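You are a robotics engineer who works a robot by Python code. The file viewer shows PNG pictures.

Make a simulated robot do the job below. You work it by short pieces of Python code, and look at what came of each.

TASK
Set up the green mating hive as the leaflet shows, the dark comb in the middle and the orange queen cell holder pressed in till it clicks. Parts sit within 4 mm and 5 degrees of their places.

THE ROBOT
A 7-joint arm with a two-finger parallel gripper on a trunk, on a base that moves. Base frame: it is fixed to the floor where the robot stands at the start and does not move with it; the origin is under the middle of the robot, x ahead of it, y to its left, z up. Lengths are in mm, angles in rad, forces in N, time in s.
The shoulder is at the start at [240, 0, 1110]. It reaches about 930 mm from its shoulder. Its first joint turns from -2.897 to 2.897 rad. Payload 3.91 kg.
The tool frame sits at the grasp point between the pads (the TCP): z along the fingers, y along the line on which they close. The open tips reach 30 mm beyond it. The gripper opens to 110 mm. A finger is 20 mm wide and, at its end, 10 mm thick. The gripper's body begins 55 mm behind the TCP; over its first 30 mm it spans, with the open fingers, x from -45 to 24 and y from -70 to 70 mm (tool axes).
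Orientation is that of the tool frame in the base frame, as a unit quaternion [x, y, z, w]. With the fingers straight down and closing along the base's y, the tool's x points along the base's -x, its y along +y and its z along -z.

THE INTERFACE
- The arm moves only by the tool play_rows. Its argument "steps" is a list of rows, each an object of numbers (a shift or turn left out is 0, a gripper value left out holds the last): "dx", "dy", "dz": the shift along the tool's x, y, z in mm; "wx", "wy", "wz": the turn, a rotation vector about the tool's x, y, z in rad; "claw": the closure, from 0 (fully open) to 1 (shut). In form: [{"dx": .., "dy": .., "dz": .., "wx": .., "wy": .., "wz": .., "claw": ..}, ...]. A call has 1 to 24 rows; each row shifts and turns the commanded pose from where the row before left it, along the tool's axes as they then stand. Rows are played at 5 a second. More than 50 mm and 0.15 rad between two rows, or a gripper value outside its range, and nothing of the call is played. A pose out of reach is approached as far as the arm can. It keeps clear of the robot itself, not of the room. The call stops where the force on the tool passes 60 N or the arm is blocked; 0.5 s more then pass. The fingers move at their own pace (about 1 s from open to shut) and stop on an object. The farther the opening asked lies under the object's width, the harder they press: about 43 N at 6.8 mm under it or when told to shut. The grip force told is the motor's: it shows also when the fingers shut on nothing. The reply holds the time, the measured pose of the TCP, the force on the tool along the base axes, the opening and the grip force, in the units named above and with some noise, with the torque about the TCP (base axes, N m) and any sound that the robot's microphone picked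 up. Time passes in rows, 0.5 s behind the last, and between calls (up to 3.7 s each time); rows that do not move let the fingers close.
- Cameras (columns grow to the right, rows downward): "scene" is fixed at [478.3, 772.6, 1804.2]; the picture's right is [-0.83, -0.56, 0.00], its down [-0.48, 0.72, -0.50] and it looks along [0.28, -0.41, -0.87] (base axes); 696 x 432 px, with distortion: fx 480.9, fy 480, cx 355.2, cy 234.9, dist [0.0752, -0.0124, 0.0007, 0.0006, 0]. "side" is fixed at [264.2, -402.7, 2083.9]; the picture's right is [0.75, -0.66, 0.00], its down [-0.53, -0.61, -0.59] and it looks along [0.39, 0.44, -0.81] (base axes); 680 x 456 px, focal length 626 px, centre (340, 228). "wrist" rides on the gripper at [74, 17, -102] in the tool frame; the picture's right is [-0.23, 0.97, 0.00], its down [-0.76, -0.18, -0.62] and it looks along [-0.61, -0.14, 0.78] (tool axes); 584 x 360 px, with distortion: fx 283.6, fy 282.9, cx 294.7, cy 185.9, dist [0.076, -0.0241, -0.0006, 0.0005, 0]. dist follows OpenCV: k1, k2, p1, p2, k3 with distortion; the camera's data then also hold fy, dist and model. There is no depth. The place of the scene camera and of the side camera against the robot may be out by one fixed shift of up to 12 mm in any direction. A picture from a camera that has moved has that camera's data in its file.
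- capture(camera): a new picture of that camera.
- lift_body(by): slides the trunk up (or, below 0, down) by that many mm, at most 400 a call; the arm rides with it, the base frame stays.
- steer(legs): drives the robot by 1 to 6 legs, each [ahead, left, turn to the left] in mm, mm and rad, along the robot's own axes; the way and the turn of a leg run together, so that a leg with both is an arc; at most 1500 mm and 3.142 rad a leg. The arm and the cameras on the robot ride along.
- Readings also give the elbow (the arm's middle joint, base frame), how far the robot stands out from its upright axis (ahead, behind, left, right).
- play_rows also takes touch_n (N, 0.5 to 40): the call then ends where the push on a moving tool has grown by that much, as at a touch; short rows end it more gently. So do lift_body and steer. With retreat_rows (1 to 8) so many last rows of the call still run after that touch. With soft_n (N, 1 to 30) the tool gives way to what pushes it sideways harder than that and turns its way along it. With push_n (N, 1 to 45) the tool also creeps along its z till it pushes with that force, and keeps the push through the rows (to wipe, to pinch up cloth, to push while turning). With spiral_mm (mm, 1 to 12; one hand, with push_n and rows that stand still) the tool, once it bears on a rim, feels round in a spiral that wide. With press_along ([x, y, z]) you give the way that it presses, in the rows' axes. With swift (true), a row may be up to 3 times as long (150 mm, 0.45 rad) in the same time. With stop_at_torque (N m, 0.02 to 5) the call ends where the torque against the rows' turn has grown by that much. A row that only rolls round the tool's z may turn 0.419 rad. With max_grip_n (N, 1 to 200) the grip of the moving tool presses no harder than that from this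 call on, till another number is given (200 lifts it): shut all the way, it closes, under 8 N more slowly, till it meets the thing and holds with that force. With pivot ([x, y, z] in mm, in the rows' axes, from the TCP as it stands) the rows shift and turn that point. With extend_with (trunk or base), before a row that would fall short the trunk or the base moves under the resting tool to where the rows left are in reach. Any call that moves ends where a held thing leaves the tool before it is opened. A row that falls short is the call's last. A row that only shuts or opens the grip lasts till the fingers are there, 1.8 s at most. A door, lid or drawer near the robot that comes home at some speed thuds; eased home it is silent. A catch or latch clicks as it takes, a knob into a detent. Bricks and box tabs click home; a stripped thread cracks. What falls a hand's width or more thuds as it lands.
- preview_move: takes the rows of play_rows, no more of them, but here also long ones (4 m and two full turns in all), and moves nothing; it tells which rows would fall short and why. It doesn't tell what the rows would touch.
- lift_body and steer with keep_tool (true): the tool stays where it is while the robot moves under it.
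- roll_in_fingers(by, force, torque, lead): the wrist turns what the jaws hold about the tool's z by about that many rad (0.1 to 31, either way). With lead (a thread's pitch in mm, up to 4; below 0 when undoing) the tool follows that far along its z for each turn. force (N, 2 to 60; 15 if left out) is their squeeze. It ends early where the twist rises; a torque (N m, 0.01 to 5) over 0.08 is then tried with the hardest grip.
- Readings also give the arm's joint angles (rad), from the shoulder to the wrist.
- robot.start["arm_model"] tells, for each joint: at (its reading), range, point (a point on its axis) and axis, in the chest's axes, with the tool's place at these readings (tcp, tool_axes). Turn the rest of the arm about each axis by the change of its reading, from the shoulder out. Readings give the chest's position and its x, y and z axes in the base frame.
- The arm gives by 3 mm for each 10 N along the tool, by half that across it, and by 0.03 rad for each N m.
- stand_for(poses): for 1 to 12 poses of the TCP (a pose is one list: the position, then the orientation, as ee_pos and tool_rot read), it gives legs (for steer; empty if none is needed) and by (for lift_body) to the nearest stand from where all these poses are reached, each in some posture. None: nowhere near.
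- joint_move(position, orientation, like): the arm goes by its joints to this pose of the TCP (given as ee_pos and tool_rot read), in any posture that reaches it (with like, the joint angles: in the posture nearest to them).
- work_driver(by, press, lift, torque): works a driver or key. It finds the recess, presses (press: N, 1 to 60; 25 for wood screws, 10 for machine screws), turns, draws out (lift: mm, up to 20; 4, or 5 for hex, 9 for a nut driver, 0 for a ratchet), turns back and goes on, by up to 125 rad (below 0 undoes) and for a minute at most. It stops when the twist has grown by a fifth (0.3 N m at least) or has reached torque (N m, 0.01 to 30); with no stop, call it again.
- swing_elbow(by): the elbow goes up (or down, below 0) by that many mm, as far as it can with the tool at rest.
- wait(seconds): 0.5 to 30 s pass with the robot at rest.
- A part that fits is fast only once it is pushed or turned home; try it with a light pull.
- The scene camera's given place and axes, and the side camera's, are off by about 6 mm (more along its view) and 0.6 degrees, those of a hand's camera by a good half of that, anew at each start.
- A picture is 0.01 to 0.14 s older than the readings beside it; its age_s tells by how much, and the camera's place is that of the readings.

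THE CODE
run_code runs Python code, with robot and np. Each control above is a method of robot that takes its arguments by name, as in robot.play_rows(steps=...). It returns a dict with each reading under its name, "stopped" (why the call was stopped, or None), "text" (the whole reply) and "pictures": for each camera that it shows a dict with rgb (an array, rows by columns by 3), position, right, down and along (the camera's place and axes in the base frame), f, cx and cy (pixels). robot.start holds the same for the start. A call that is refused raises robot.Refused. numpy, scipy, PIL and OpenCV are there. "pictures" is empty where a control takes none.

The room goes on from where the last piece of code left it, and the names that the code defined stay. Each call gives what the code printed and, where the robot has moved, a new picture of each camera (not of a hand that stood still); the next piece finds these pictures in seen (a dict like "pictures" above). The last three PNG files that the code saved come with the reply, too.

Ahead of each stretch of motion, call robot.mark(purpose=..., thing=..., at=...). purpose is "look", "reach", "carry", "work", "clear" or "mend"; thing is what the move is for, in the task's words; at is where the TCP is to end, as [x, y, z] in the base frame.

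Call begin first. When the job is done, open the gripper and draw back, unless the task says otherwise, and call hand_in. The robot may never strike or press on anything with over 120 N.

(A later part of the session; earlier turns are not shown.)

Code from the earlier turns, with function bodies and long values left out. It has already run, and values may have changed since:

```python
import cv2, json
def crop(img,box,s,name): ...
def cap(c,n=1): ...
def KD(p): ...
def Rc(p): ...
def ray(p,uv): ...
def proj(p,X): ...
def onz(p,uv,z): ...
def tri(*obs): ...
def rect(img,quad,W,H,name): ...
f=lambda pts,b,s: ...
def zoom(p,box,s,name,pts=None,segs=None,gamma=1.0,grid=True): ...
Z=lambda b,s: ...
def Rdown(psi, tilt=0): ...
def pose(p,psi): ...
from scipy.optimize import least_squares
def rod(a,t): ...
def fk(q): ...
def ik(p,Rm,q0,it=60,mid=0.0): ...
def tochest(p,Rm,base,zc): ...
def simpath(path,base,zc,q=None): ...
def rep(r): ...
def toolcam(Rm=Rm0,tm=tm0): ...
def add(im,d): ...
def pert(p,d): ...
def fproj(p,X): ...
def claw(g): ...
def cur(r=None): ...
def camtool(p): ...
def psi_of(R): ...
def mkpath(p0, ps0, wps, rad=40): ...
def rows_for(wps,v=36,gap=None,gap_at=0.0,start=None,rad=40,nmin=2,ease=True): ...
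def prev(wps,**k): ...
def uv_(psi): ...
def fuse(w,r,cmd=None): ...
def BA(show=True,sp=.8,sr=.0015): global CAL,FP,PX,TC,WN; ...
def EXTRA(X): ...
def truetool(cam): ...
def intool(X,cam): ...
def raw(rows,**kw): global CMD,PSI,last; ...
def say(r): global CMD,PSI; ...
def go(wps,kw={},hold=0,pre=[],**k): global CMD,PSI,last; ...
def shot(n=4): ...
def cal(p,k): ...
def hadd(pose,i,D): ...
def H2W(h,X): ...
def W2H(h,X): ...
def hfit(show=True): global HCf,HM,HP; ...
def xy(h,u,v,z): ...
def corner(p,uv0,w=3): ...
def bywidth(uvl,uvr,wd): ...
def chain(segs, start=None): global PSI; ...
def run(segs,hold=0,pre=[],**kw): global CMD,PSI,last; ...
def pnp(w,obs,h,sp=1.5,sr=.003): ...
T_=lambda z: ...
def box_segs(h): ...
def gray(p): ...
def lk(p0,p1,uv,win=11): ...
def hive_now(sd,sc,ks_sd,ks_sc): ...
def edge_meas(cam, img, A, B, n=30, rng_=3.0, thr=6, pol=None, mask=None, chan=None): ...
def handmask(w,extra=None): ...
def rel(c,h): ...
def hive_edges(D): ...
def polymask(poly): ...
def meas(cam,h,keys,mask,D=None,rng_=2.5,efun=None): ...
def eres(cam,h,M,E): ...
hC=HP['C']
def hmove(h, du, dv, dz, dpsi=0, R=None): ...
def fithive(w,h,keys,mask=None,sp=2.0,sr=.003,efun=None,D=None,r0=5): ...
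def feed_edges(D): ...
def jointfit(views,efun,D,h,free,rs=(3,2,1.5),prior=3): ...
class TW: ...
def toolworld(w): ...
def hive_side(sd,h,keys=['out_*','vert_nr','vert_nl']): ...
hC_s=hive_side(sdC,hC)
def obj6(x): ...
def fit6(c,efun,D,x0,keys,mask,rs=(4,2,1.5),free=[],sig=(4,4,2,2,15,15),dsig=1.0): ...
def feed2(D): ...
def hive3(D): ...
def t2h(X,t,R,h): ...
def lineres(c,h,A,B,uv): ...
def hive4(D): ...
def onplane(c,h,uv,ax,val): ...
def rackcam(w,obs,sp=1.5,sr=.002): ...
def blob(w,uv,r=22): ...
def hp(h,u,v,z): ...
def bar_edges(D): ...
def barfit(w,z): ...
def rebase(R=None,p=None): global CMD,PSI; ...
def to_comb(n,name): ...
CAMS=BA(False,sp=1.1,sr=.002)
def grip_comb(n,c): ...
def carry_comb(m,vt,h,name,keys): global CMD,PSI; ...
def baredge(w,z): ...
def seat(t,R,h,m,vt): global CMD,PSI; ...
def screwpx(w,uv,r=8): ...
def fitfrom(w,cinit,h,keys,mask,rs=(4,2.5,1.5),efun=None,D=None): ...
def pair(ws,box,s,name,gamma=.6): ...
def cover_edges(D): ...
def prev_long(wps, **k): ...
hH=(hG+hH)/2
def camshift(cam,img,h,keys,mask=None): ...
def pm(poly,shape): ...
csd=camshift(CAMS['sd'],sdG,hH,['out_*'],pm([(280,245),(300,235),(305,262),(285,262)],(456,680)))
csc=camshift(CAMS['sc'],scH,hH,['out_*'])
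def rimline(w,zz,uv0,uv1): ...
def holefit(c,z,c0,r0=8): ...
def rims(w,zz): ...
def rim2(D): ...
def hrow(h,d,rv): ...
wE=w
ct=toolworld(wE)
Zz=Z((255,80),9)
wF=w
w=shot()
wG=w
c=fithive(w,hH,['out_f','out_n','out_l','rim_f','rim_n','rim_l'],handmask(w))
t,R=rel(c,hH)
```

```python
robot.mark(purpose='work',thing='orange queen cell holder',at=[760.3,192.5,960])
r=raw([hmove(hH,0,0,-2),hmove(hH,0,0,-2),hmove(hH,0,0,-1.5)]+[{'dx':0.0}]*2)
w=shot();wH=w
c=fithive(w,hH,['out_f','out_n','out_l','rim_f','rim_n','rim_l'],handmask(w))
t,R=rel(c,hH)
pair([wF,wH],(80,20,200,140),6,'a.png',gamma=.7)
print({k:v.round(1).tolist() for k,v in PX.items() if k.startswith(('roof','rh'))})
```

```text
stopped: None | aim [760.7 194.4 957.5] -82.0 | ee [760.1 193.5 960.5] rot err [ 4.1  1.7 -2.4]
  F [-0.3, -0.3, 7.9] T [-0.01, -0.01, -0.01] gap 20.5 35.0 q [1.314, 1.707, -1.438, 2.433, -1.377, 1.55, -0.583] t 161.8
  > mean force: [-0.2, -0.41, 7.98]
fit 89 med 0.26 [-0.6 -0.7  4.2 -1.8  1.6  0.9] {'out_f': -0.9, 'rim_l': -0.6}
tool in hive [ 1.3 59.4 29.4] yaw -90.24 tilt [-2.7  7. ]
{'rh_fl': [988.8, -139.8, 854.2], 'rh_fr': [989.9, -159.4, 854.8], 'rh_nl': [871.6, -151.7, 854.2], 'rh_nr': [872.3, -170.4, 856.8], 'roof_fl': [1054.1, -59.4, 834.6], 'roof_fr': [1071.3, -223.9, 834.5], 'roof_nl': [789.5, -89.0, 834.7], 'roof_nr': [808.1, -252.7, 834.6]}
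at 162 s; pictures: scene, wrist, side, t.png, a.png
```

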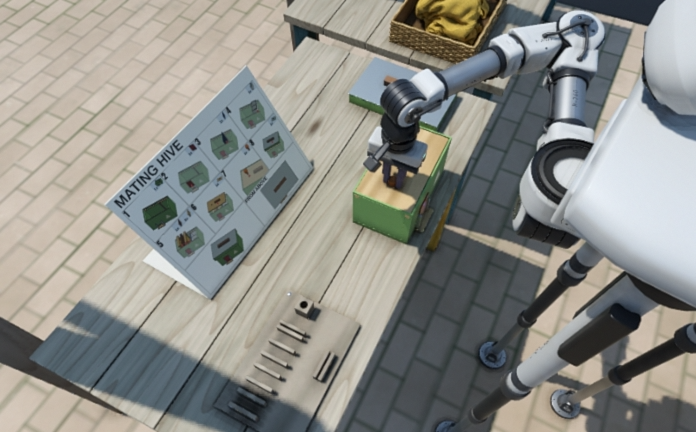

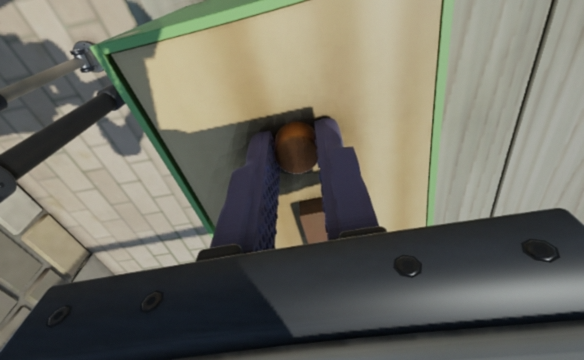

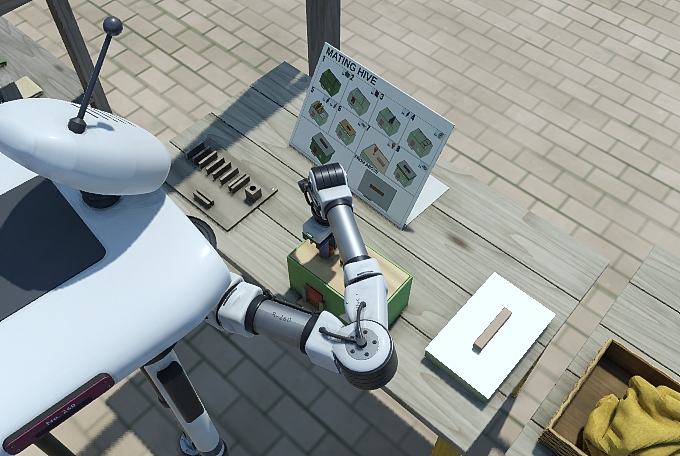

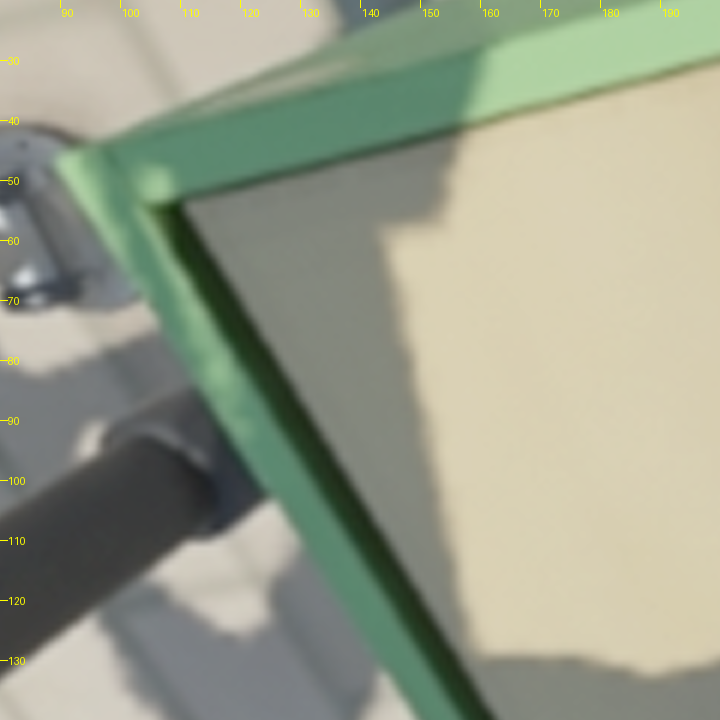

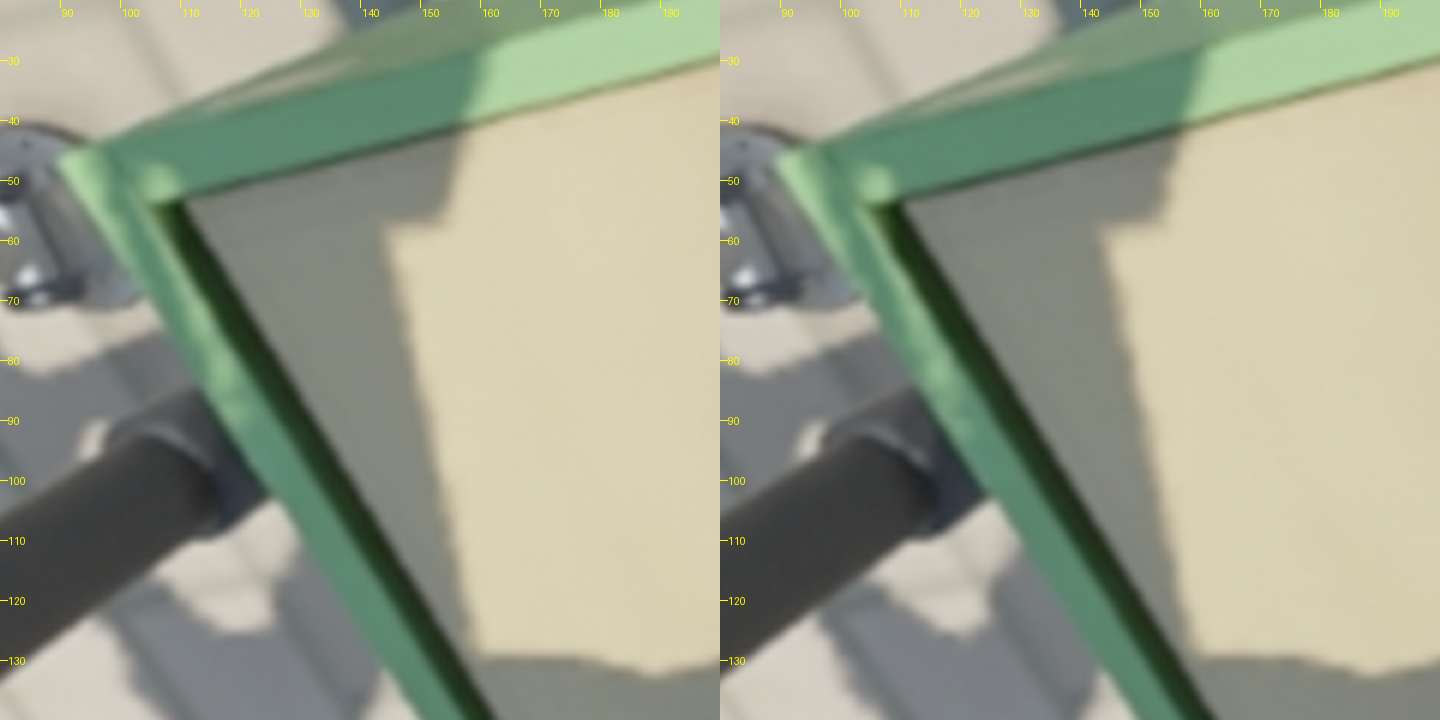

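```python
robot.mark(purpose='clear',thing='orange queen cell holder',at=[760.7,194.4,1005])
wps=[((760.7,194.4,1008),-82,22),((860,-10,1008),-140,70),((930.7,-155.6,940),-173.7)]
ok=prev_long(wps,v=40)
if ok:
    r=raw([hmove(hH,0,0,2.6)|{'claw':claw(40)},{'claw':claw(40)},{'claw':claw(40)},{'claw':claw(40)}][:3])
    print(r['finger_gap'])
    if r['finger_gap']>30:
        robot.mark(purpose='reach',thing='roof',at=[930.7,-155.6,940])
        r=go(wps,v=40,hold=1)
        w=shot();wR=w;zoom(w,(0,0,584,360),2,'w.png')
        sd=cap('side',8);sc=cap('scene',8)
        zoom(sd,(280,210,425,345),8,'sd.png');zoom(sc,(345,110,460,250),8,'sc.png')
```

```text
16 every row is in reach
stopped: None | aim [760.7 194.4 960.1] -82.0 | ee [759.9 193.9 960.6] rot err [ 4.1  1.7 -2.4]
  F [0.2, 0.4, -0.1] T [-0.05, -0.05, 0.01] gap 40.2 0.1 q [1.314, 1.709, -1.436, 2.435, -1.375, 1.55, -0.581] t 162.9
  > mean force: [0.17, -1.03, 1.04]
40.2
17 rows stopped: None | aim [ 930.7 -155.6  940. ] -173.7 | ee [ 930.6 -157.   938. ] rot err [6.  0.3 2.2]
  F [-0.6, -0.7, 0.0] T [0.03, 0.0, -0.02] gap 40.2 0.0 q [1.328, 1.688, -1.635, 1.33, -1.435, 1.534, -0.119] t 166.6
at 167 s; pictures: scene, wrist, side, w.png, sd.png, sc.png
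```

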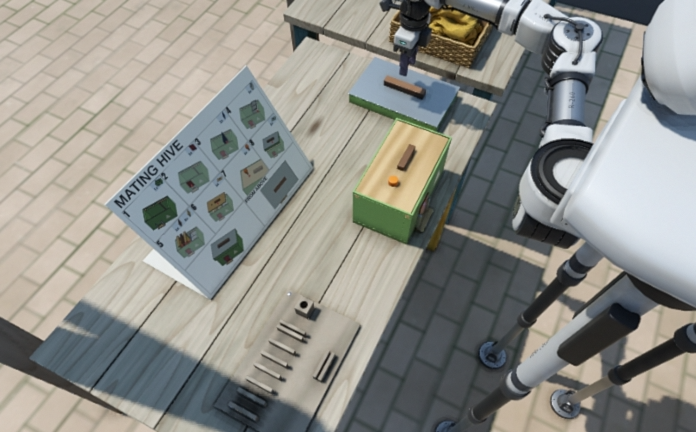

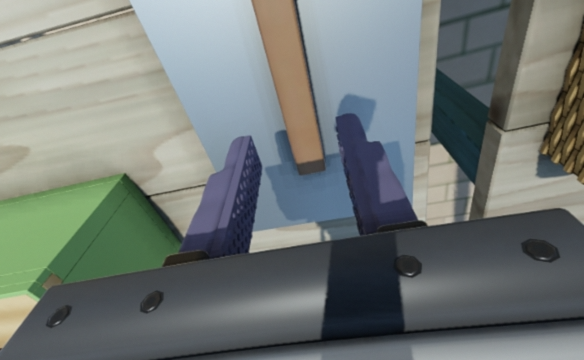

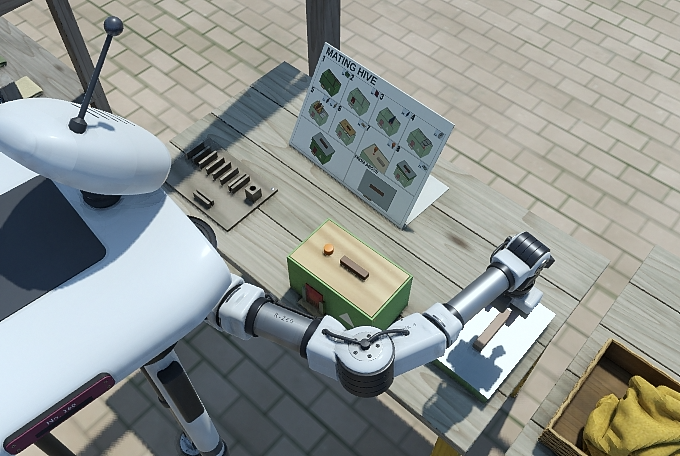

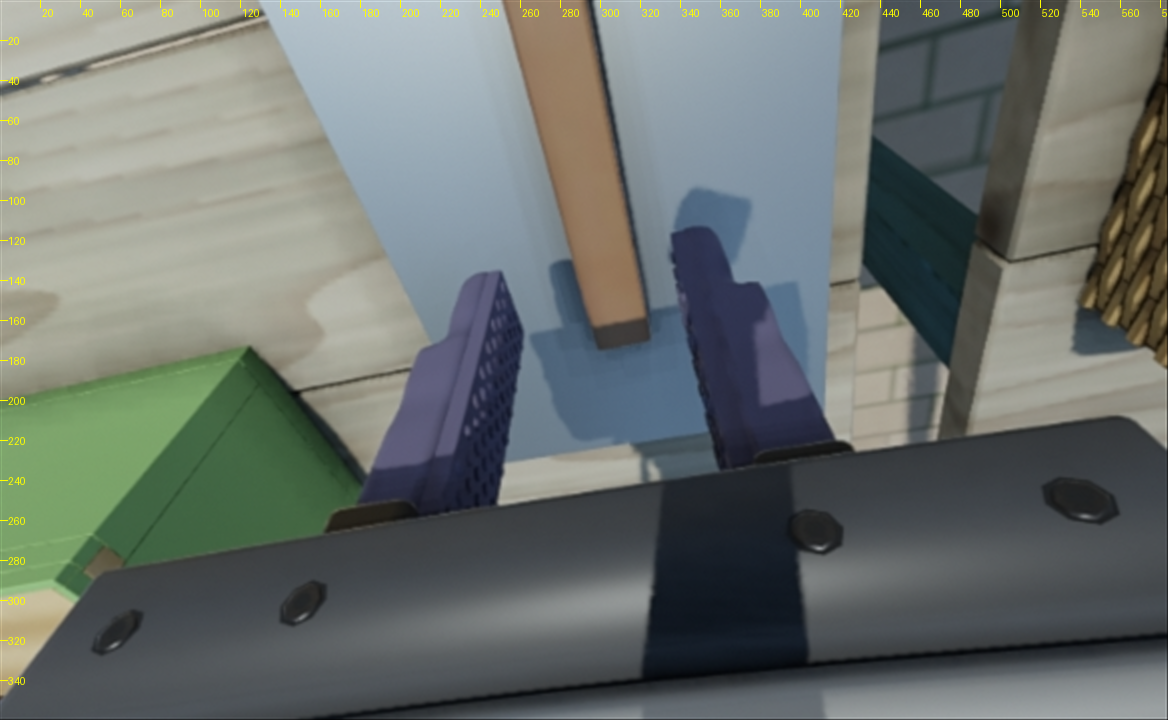

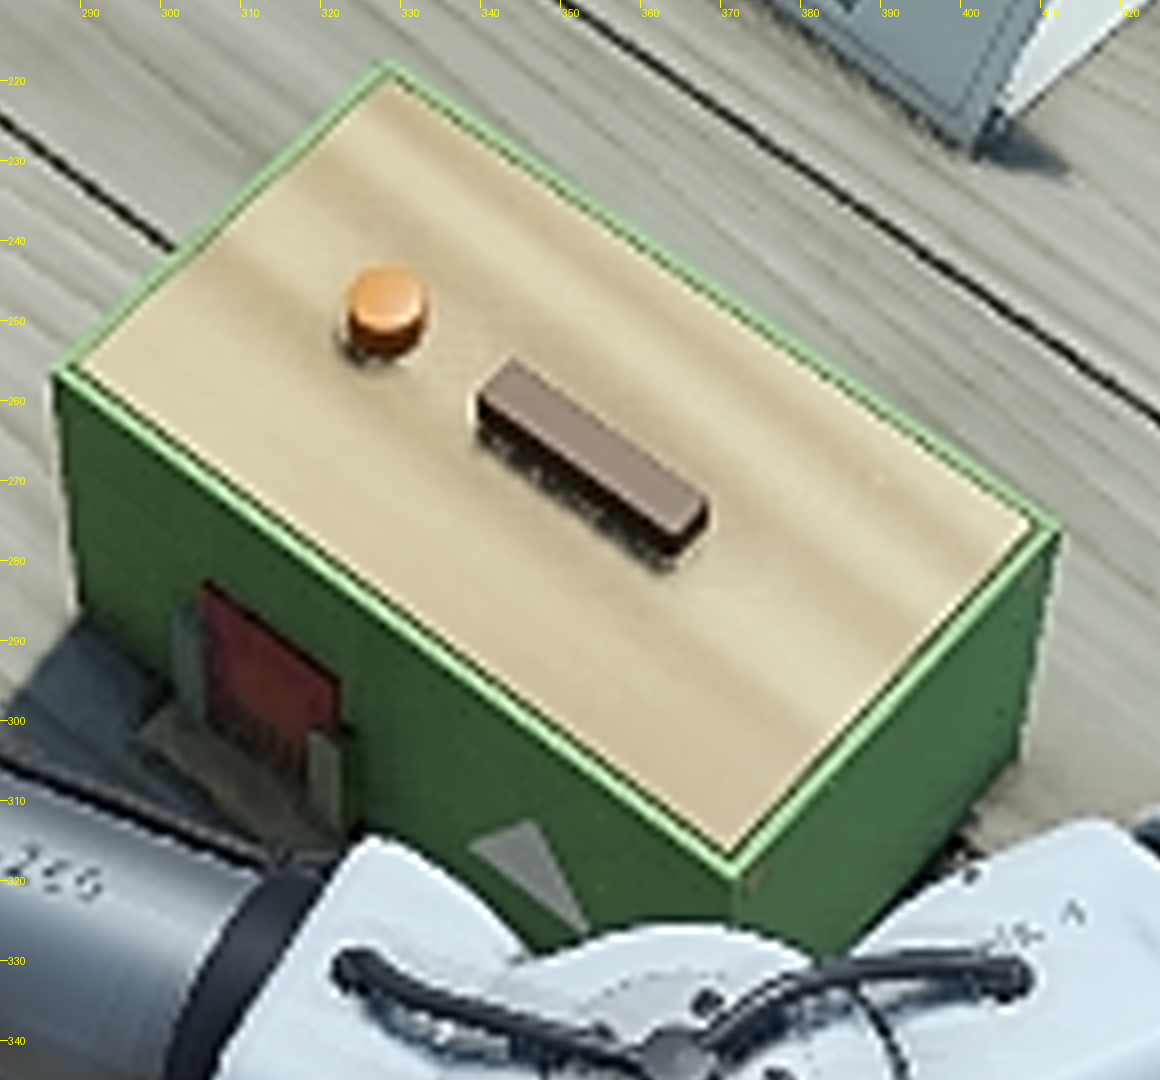

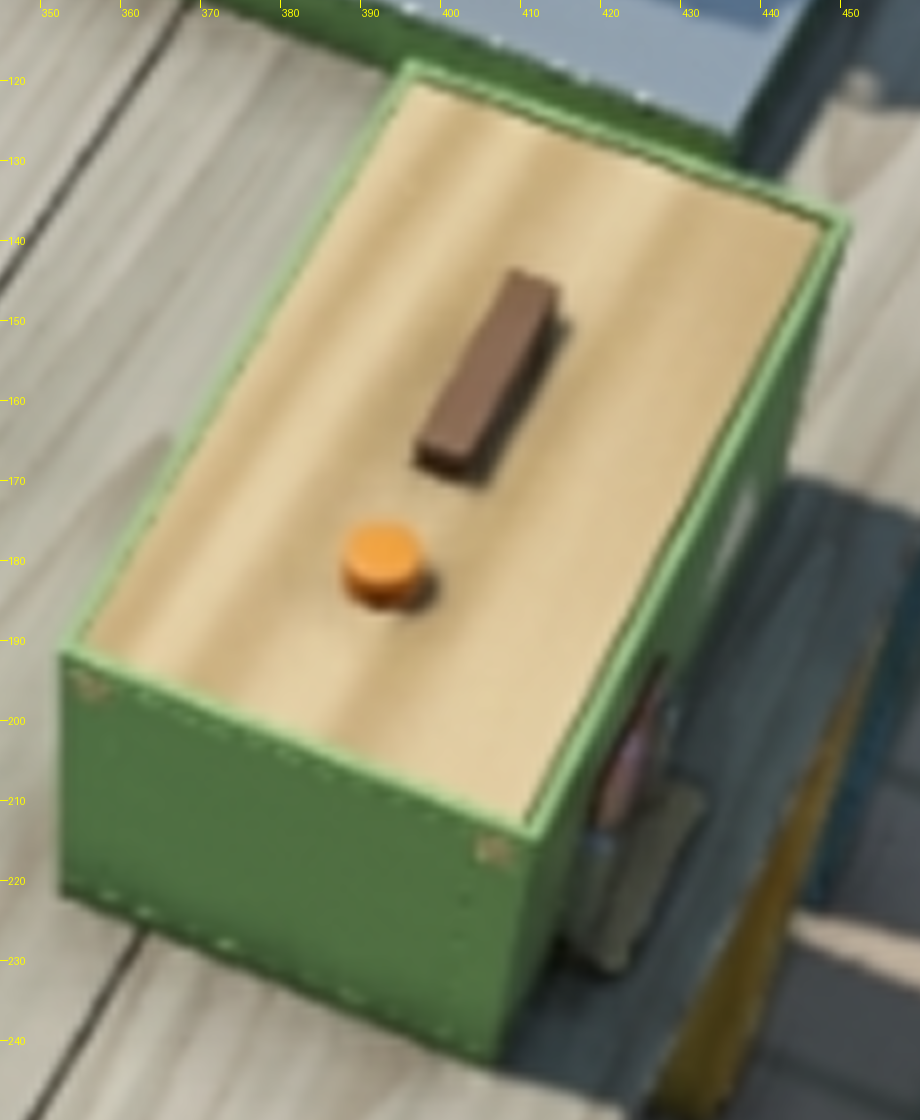

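```python
RD={'p':133.,'q':83.,'hc':0.,'hp':59.,'hq':10.,'hz':20.}
cw=cal(wR,'w');print(truetool(cw)[0])
x0=np.array([930.7,-156.2,835,6.3,0,0])
m=handmask(wR)
I=wR['rgb'].astype(int)
yy,xx=np.mgrid[:360,:584]
m=np.zeros((360,584),np.uint8)
cv2.fillPoly(m,[np.array([(228,134),(254,132),(265,165),(252,262),(170,270),(205,170)]),np.array([(332,110),(360,110),(385,138),(425,225),(356,240),(336,160)])],1)
m=(m>0)|(yy>(278-xx*0.122)-4);mR=m
xr,Er=fit6(cw,cover_edges,RD,x0,['out_n','out_l','out_r','h_n','h_l','h_r'],m,rs=(5,3,1.5),free=['q','hq','hp','hz'],sig=(5,5,1.5,2,3,3),dsig=1.0)
zoom(cw,(100,0,460,260),3.5,'w.png',segs=list(Er.values()))
zoom(sc,(340,45,470,140),9,'sc.png')
zoom(sd,(420,265,565,410),7,'sd.png')
```

```text
[ 931.7 -156.4  938.4]
fit6 [931.13, -155.96, 834.41, 6.13, 14.91, 1.96, 82.82, 11.81, 59.43, 19.09] 101 {'h_l': -0.0, 'h_n': 0.0, 'h_r': -0.1, 'out_l': 0.1, 'out_n': -0.1, 'out_r': 0.0}
at 167 s; pictures: w.png, sc.png, sd.png
```

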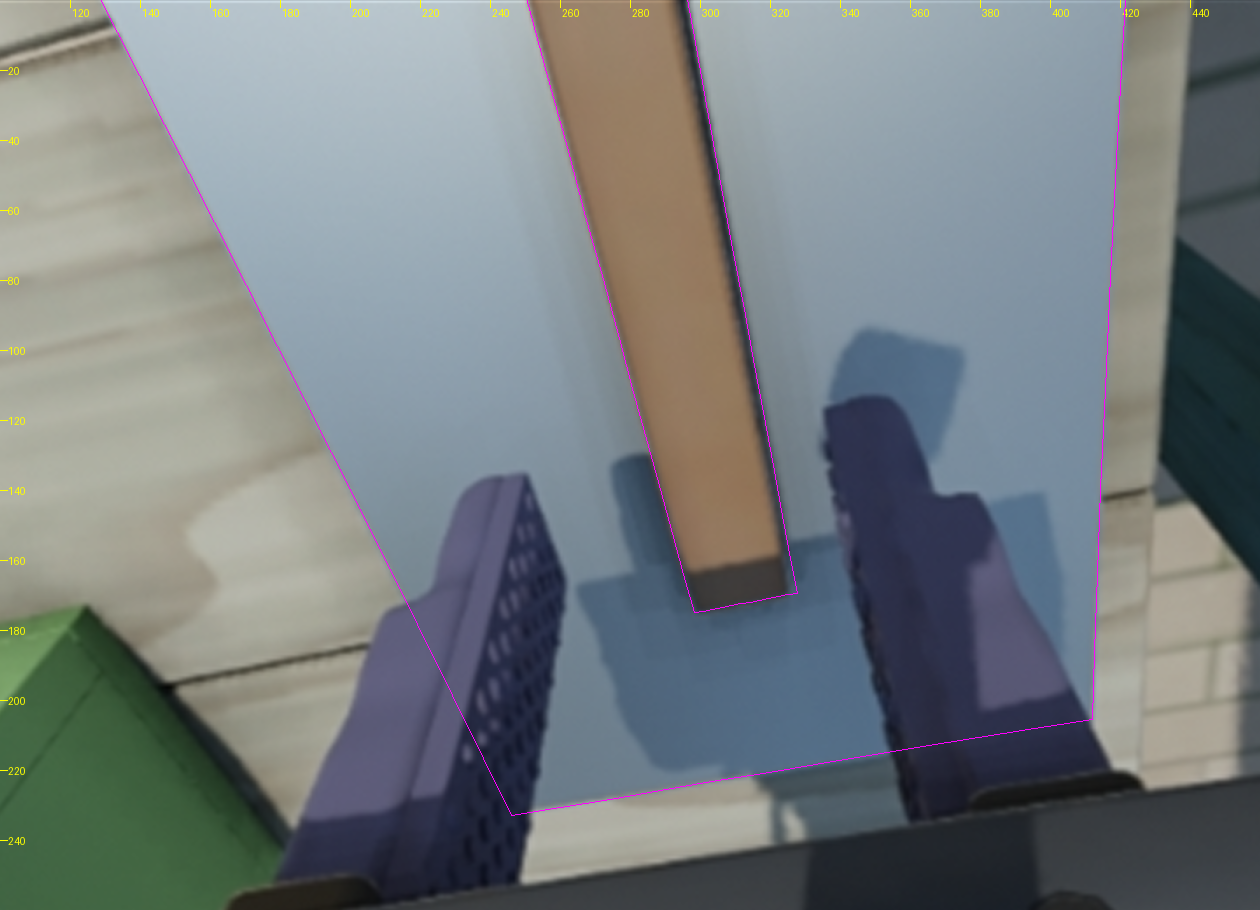

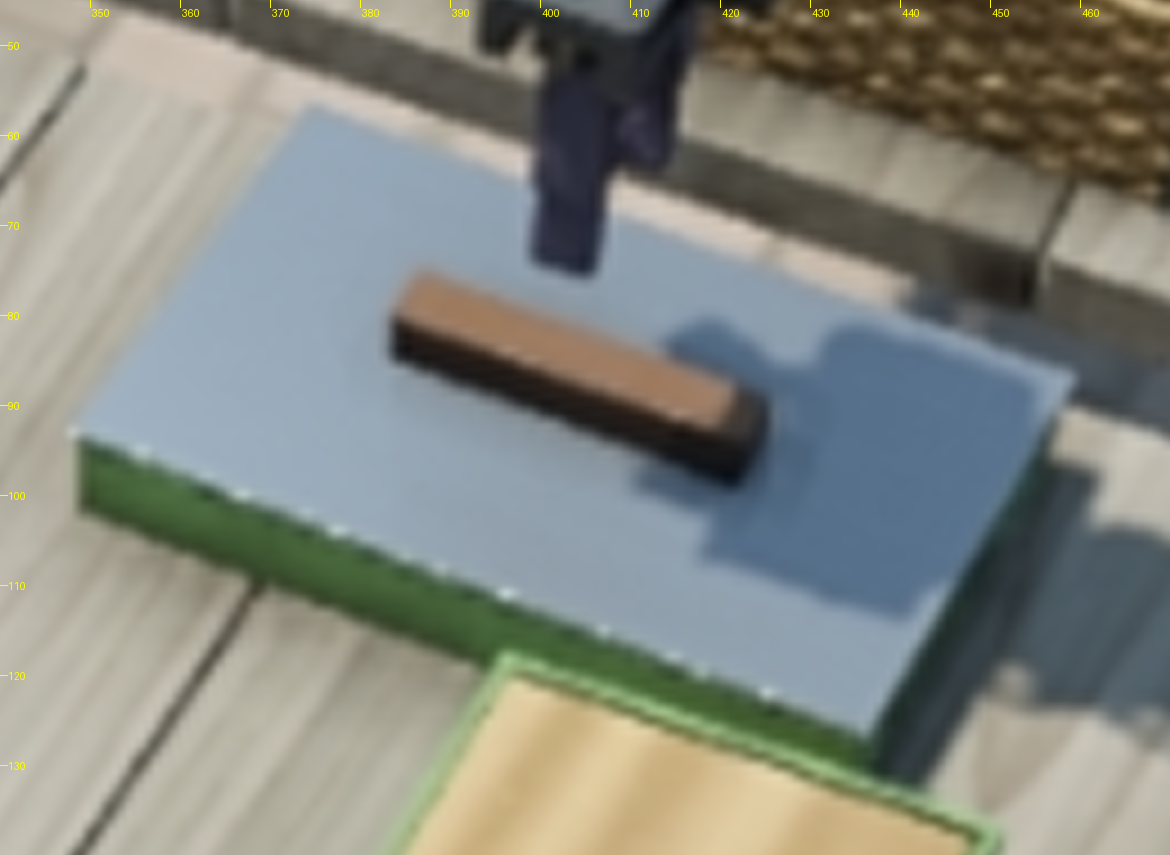

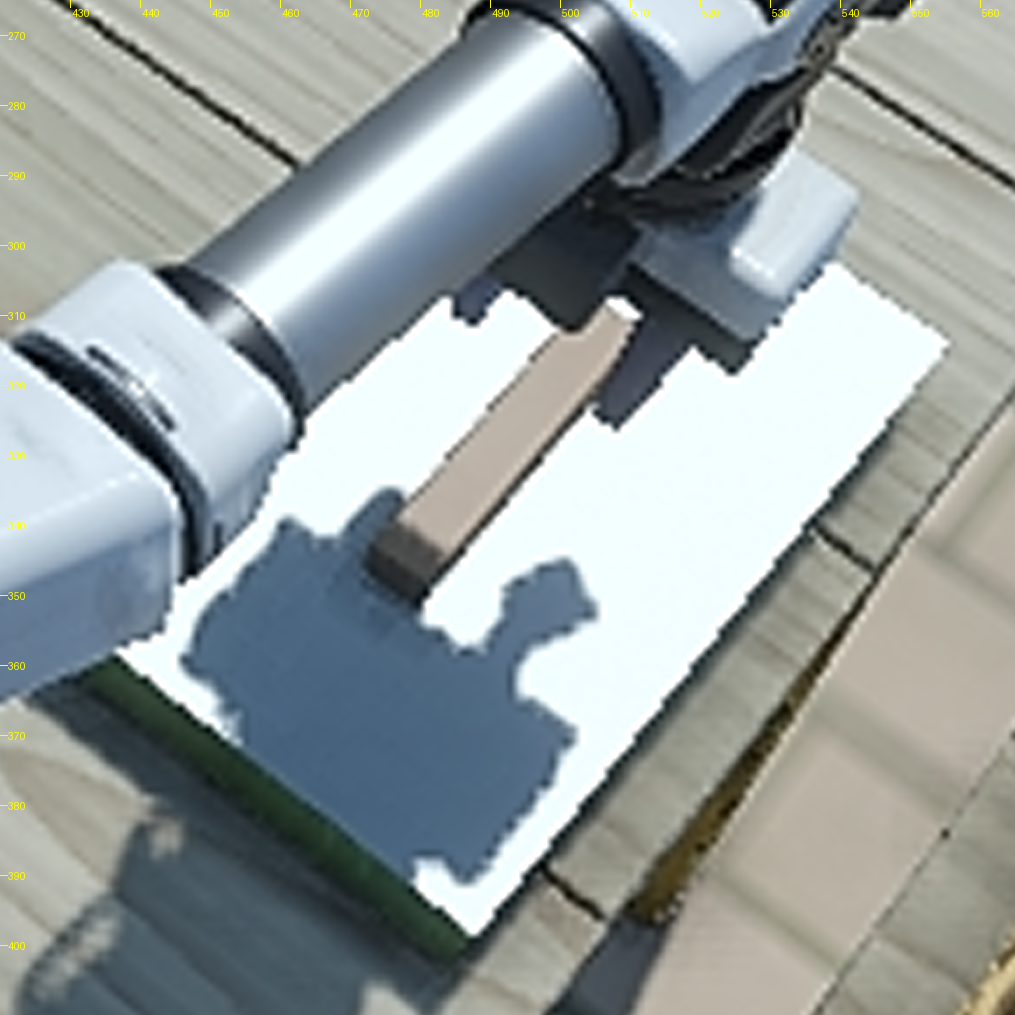

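```python
xr,Er=fit6(cw,cover_edges,RD|{'hq':11},x0,['out_n','out_l','out_r','h_n','h_l'],mR,rs=(5,3,1.5),free=['q','hq','hp','hz'],sig=(5,5,1.5,2,3,3),dsig=1.0)
robot.mark(purpose='reach',thing='roof',at=[931,-156,868])
r=go([((930.3,-155.2,870),-173.9)],v=24,gap=34,hold=1)
w=shot();wS=w;cw=cal(w,'w');print(truetool(cw)[0])
zoom(w,(0,0,584,360),2,'w.png')
```

```text
fit6 [931.36, -155.35, 834.77, 6.13, -0.9, 2.35, 82.79, 10.76, 58.91, 19.9] 85 {'h_l': -0.0, 'h_n': 0.1, 'out_l': 0.0, 'out_n': -0.0, 'out_r': 0.0}
6 rows stopped: None | aim [ 930.3 -155.2  870. ] -173.9 | ee [ 930.6 -155.4  866.9] rot err [ 8.1 -1.6  5.6]
  F [-0.1, 0.1, -0.8] T [-0.05, -0.01, 0.02] gap 34.3 0.0 q [1.323, 1.599, -1.71, 1.332, -1.504, 1.442, -0.112] t 168.1
[ 930.4 -155.4  867.3]
at 168 s; pictures: scene, wrist, side, w.png
```

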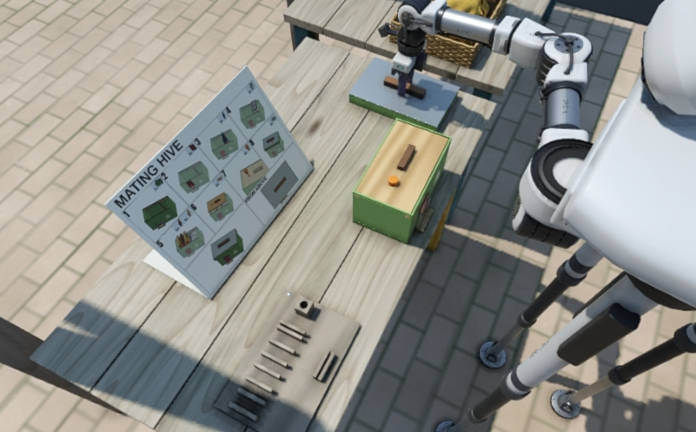

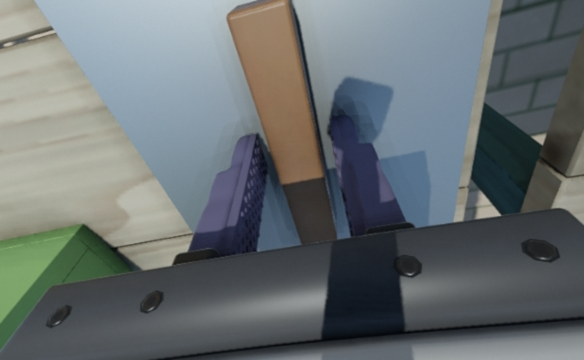

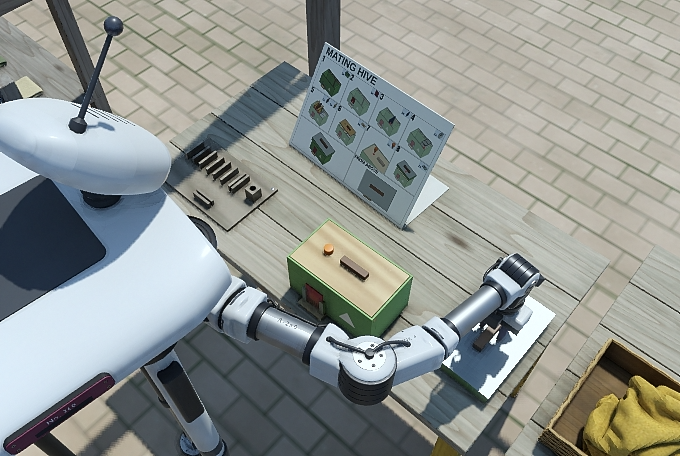

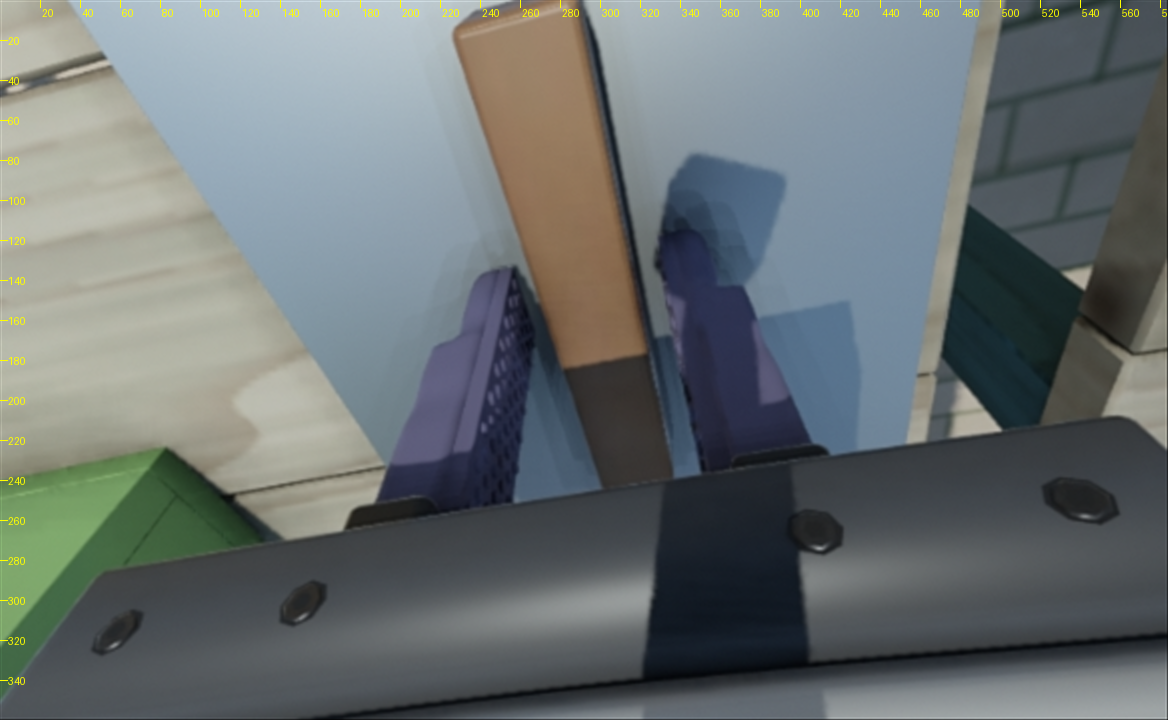

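```python
r=raw([{'claw':1.0}])
w=shot();wT=w
wps=[((930.3,-155.2,930),-173.9,20),((925,-146,1040),-158,50),((767.8,135.4,1028),-81.9)]
if 16<r['finger_gap']<25 and prev_long(wps,v=32):
    robot.mark(purpose='carry',thing='roof',at=[767.8,135.4,1028])
    r=go(wps,v=32,hold=2)
    w=shot();wU=w;zoom(w,(0,0,584,360),2,'w.png')
    sd=cap('side',8);sc=cap('scene',8)
    zoom(sd,(270,185,430,345),7,'sd.png');zoom(sc,(335,85,475,250),7,'sc.png')
```

```text
stopped: None | aim [ 930.3 -155.2  870. ] -173.9 | ee [ 930.6 -155.6  866.7] rot err [ 6.1 -1.7 -2.5]
  F [-1.0, -0.6, 0.4] T [0.0, 0.0, 0.0] gap 21.6 43.1 q [1.323, 1.599, -1.71, 1.332, -1.504, 1.442, -0.103] t 168.9
  > mean force: [0.06, -0.01, -0.22]
18 every row is in reach
20 rows stopped: None | aim [ 767.8  135.4 1028. ] -81.9 | ee [ 766.3  135.7 1026.6] rot err [ 5.8 -2.4  3.1]
  F [-0.2, -0.8, -3.9] T [0.0, 0.01, 0.0] gap 21.5 43.1 q [1.464, 1.763, -1.255, 2.33, -1.21, 1.656, -0.803] t 173.1
  > mean force: [-0.33, 0.11, -2.97]
at 173 s; pictures: scene, wrist, side, w.png, sd.png, sc.png
```

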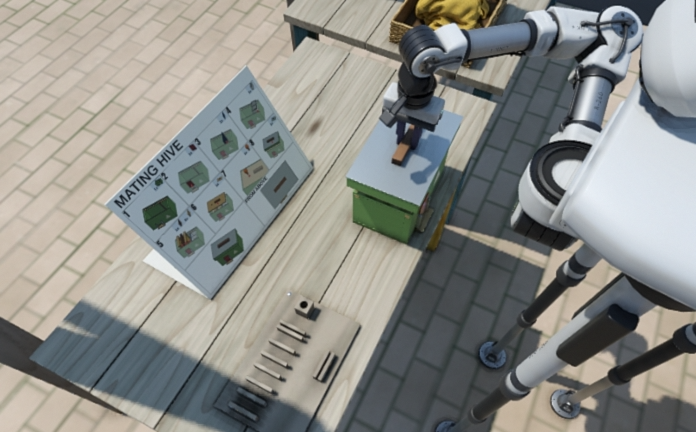

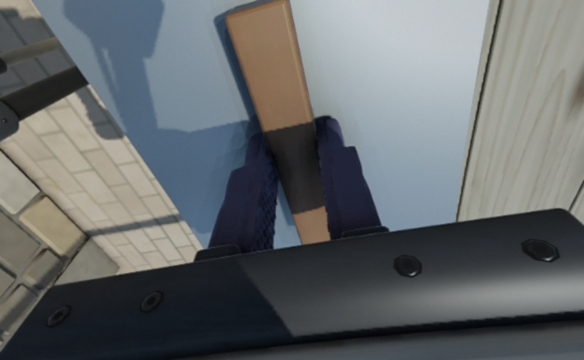

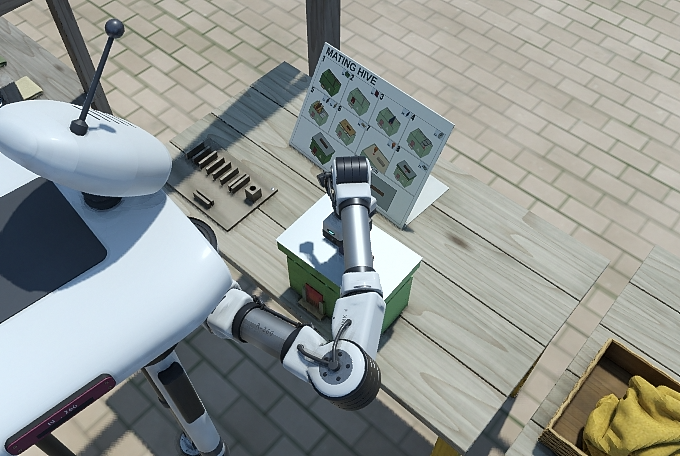

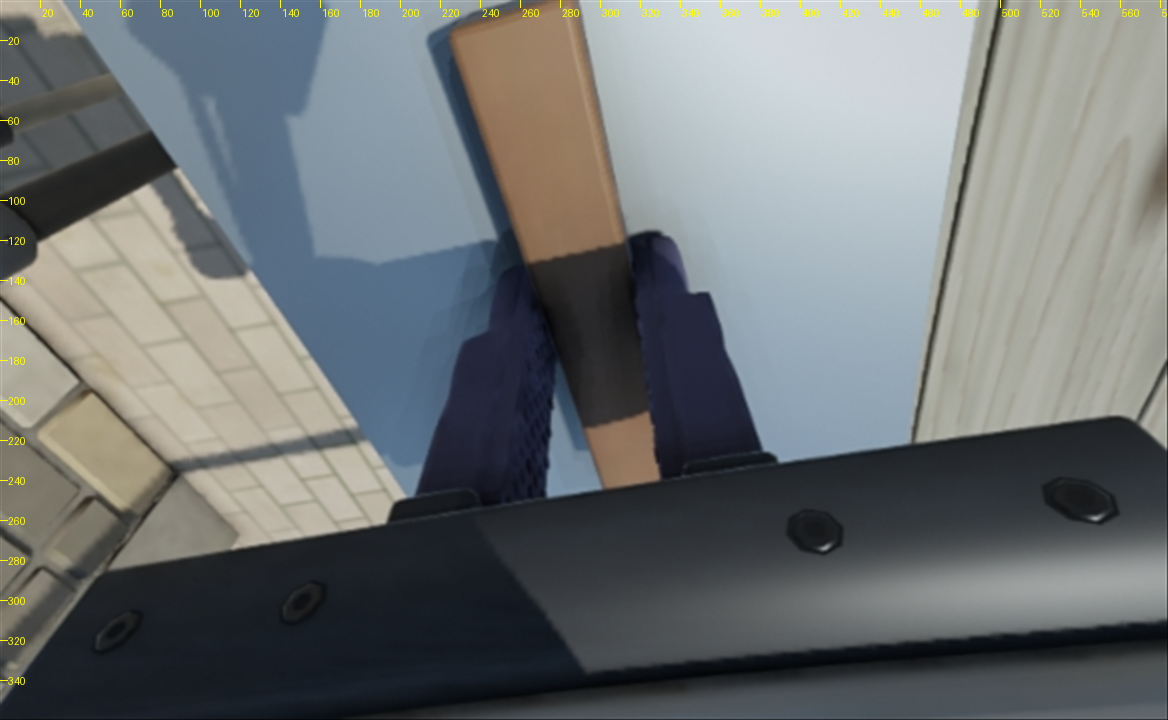

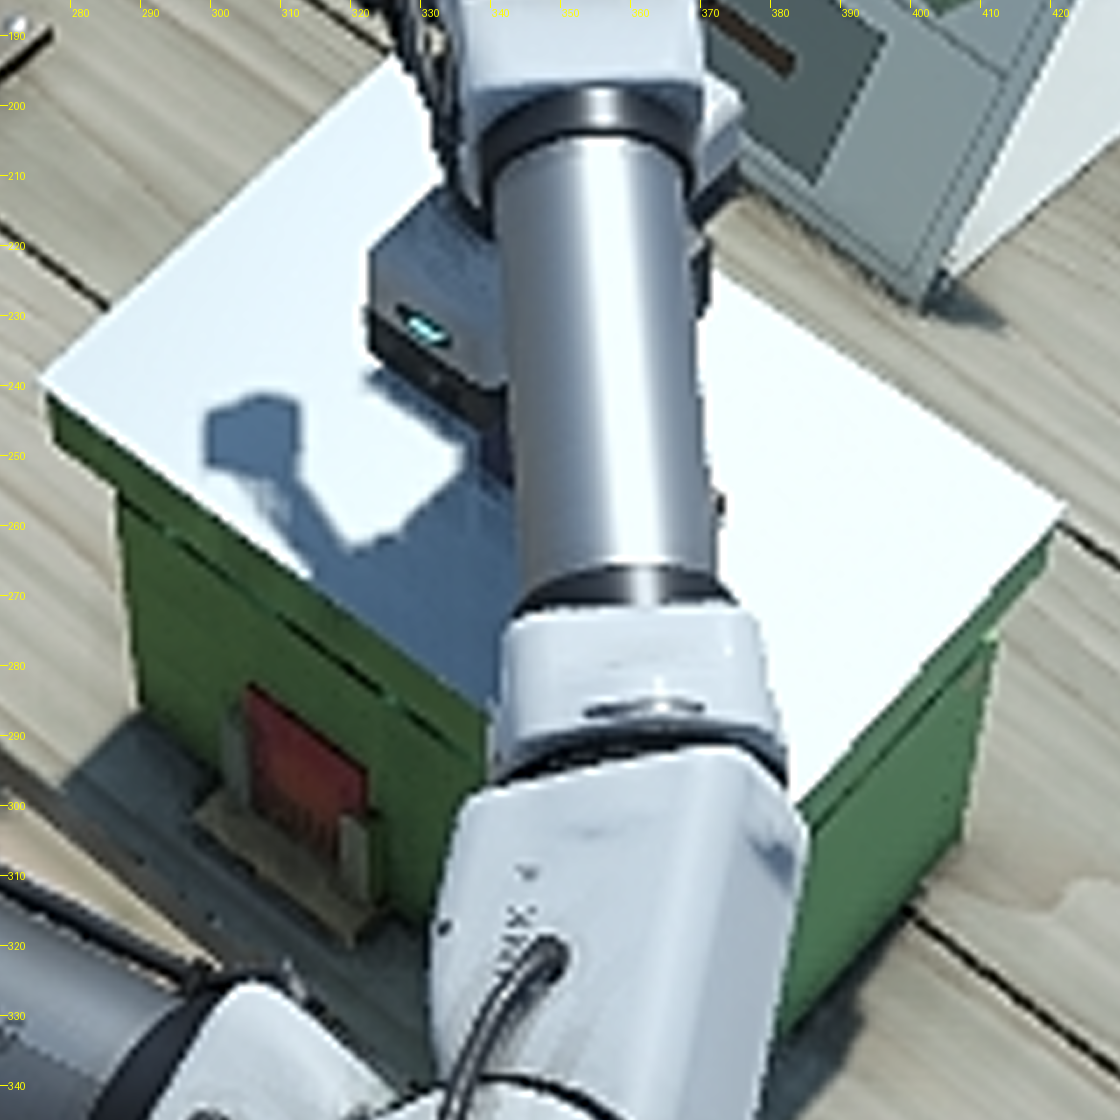

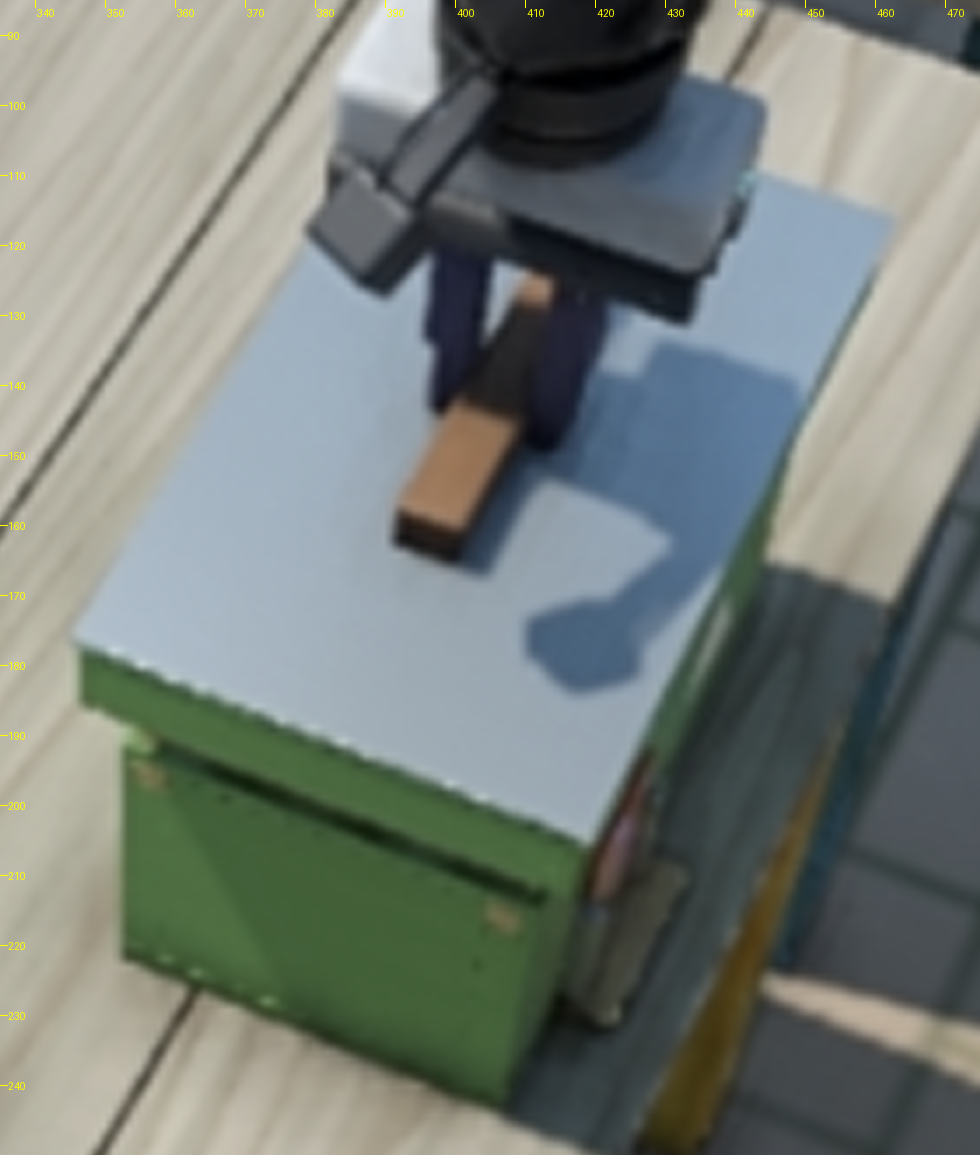

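```python
ct=toolworld(wU)
yy,xx=np.mgrid[:360,:584]
m=np.zeros((360,584),np.uint8)
cv2.fillPoly(m,[np.array([(245,128),(268,128),(282,165),(278,262),(190,262),(228,165)]),np.array([(310,112),(342,112),(360,143),(392,232),(322,244),(312,160)])],1)
mU=(m>0)|(yy>(278-xx*0.122)-4)
RD2=RD|{'hq':10.8,'hz':20.}
xu,Eu=fit6(ct,cover_edges,RD2,np.array([0,0,-32.5,0,0,0.]),['out_l','out_r'],mU,rs=(6,3,1.5),sig=(.1,3,2,2,5,5))
zoom(ct,(0,0,584,260),2.4,'w.png',segs=list(Eu.values()))
for z in (-12,-13,-14):print(z,[onz(ct,u,z).round(1) for u in((225.5,18),(285,1),(255,9.5))])
print(hC,hC_s,hH)
print(hC+(hive_side(sd,hC)-hC_s))
```

```text
fit6 [-0.0, 0.31, -32.46, 0.62, 0.09, -11.72] 39 {'out_l': -0.0, 'out_r': 0.0}
-12 [array([-59.8, -10.2, -12. ]), array([-59.9,  10. , -12. ]), array([-59.9,   0. , -12. ])]
-13 [array([-59.7, -10.4, -13. ]), array([-59.8,  10. , -13. ]), array([-59.8,  -0.1, -13. ])]
-14 [array([-59.6, -10.6, -14. ]), array([-59.7,   9.9, -14. ]), array([-59.7,  -0.3, -14. ])]
[766.6 134.3 927.7   8.1] [766.3 134.1 927.7   8.3] [767.2 132.8 927.7   8.1]
[768.1 136.9 927.7   7.5]
at 173 s; pictures: w.png
```

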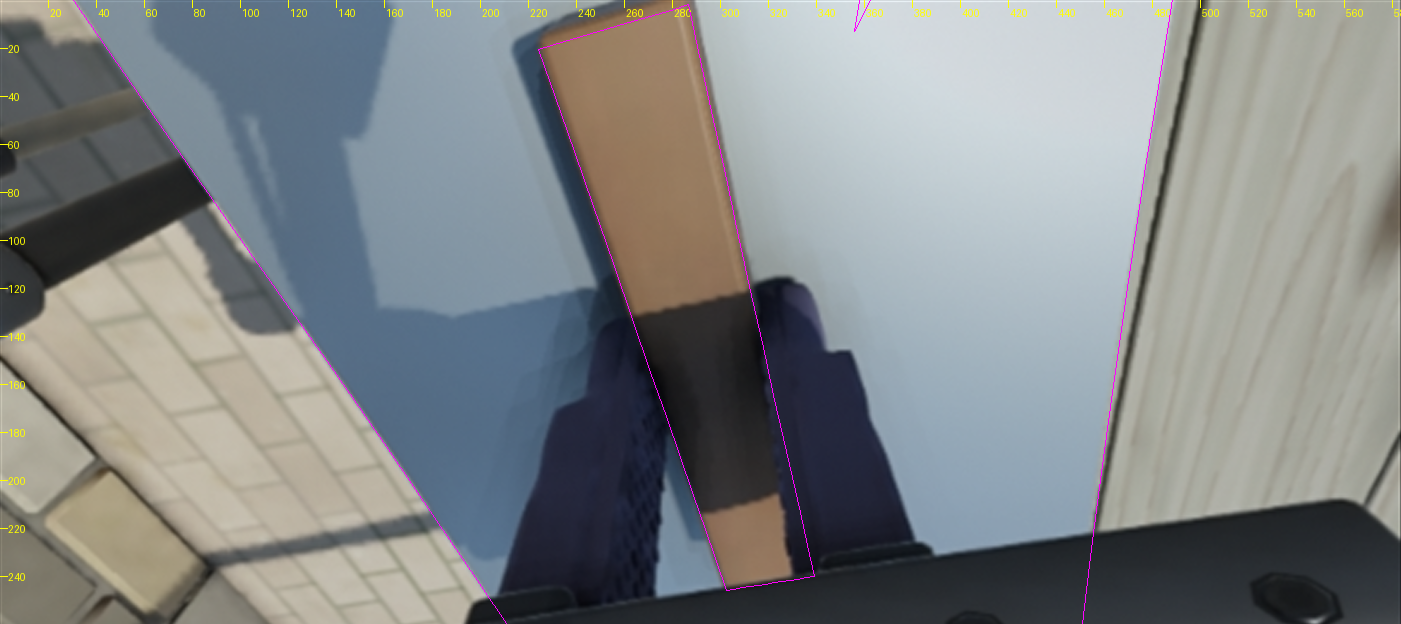

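```python
for w_ in (wS,wT,wU):
    fit6(toolworld(w_),cover_edges,RD2,np.array([0,0,-32.5,0,0,0.]),['out_l','out_r'],mU,rs=(6,3,1.5),sig=(.1,3,2,2,5,15))
ws=[cap('wrist') for _ in range(5)]
for w_ in ws:
    t,R=camtool(w_);print(t.round(1),round(psi_of(R),2),(R.apply([0,0,1])[:2]*1e3).round(1))
print(csd['position'],CAMS['sd']['position'],csc['position'],CAMS['sc']['position'])
```

```text
fit6 [0.0, 0.45, -32.69, -0.27, 0.08, -5.18] 43 {'out_l': 0.0, 'out_r': 0.0}
fit6 [-0.0, 0.2, -32.55, 0.22, 0.04, -5.74] 45 {'out_l': -0.0, 'out_r': 0.0}
fit6 [-0.0, 0.31, -32.45, 0.63, 0.05, -12.28] 39 {'out_l': -0.1, 'out_r': 0.0}
[ 767.3  135.6 1027.4] -81.64 [1.6 6.1]
[ 767.3  135.6 1027.4] -81.64 [1.6 6.1]
[ 767.3  135.6 1027.4] -81.64 [1.6 6.1]
[ 767.3  135.6 1027.4] -81.64 [1.6 6.1]
[ 767.3  135.6 1027.4] -81.64 [1.6 6.1]
[ 267.2 -402.5 2085.1] [ 266.9 -402.4 2084.9] [ 480.2  769.3 1795.8] [ 479.6  769.7 1795.4]
at 173 s; pictures: none, as the robot has not moved
```

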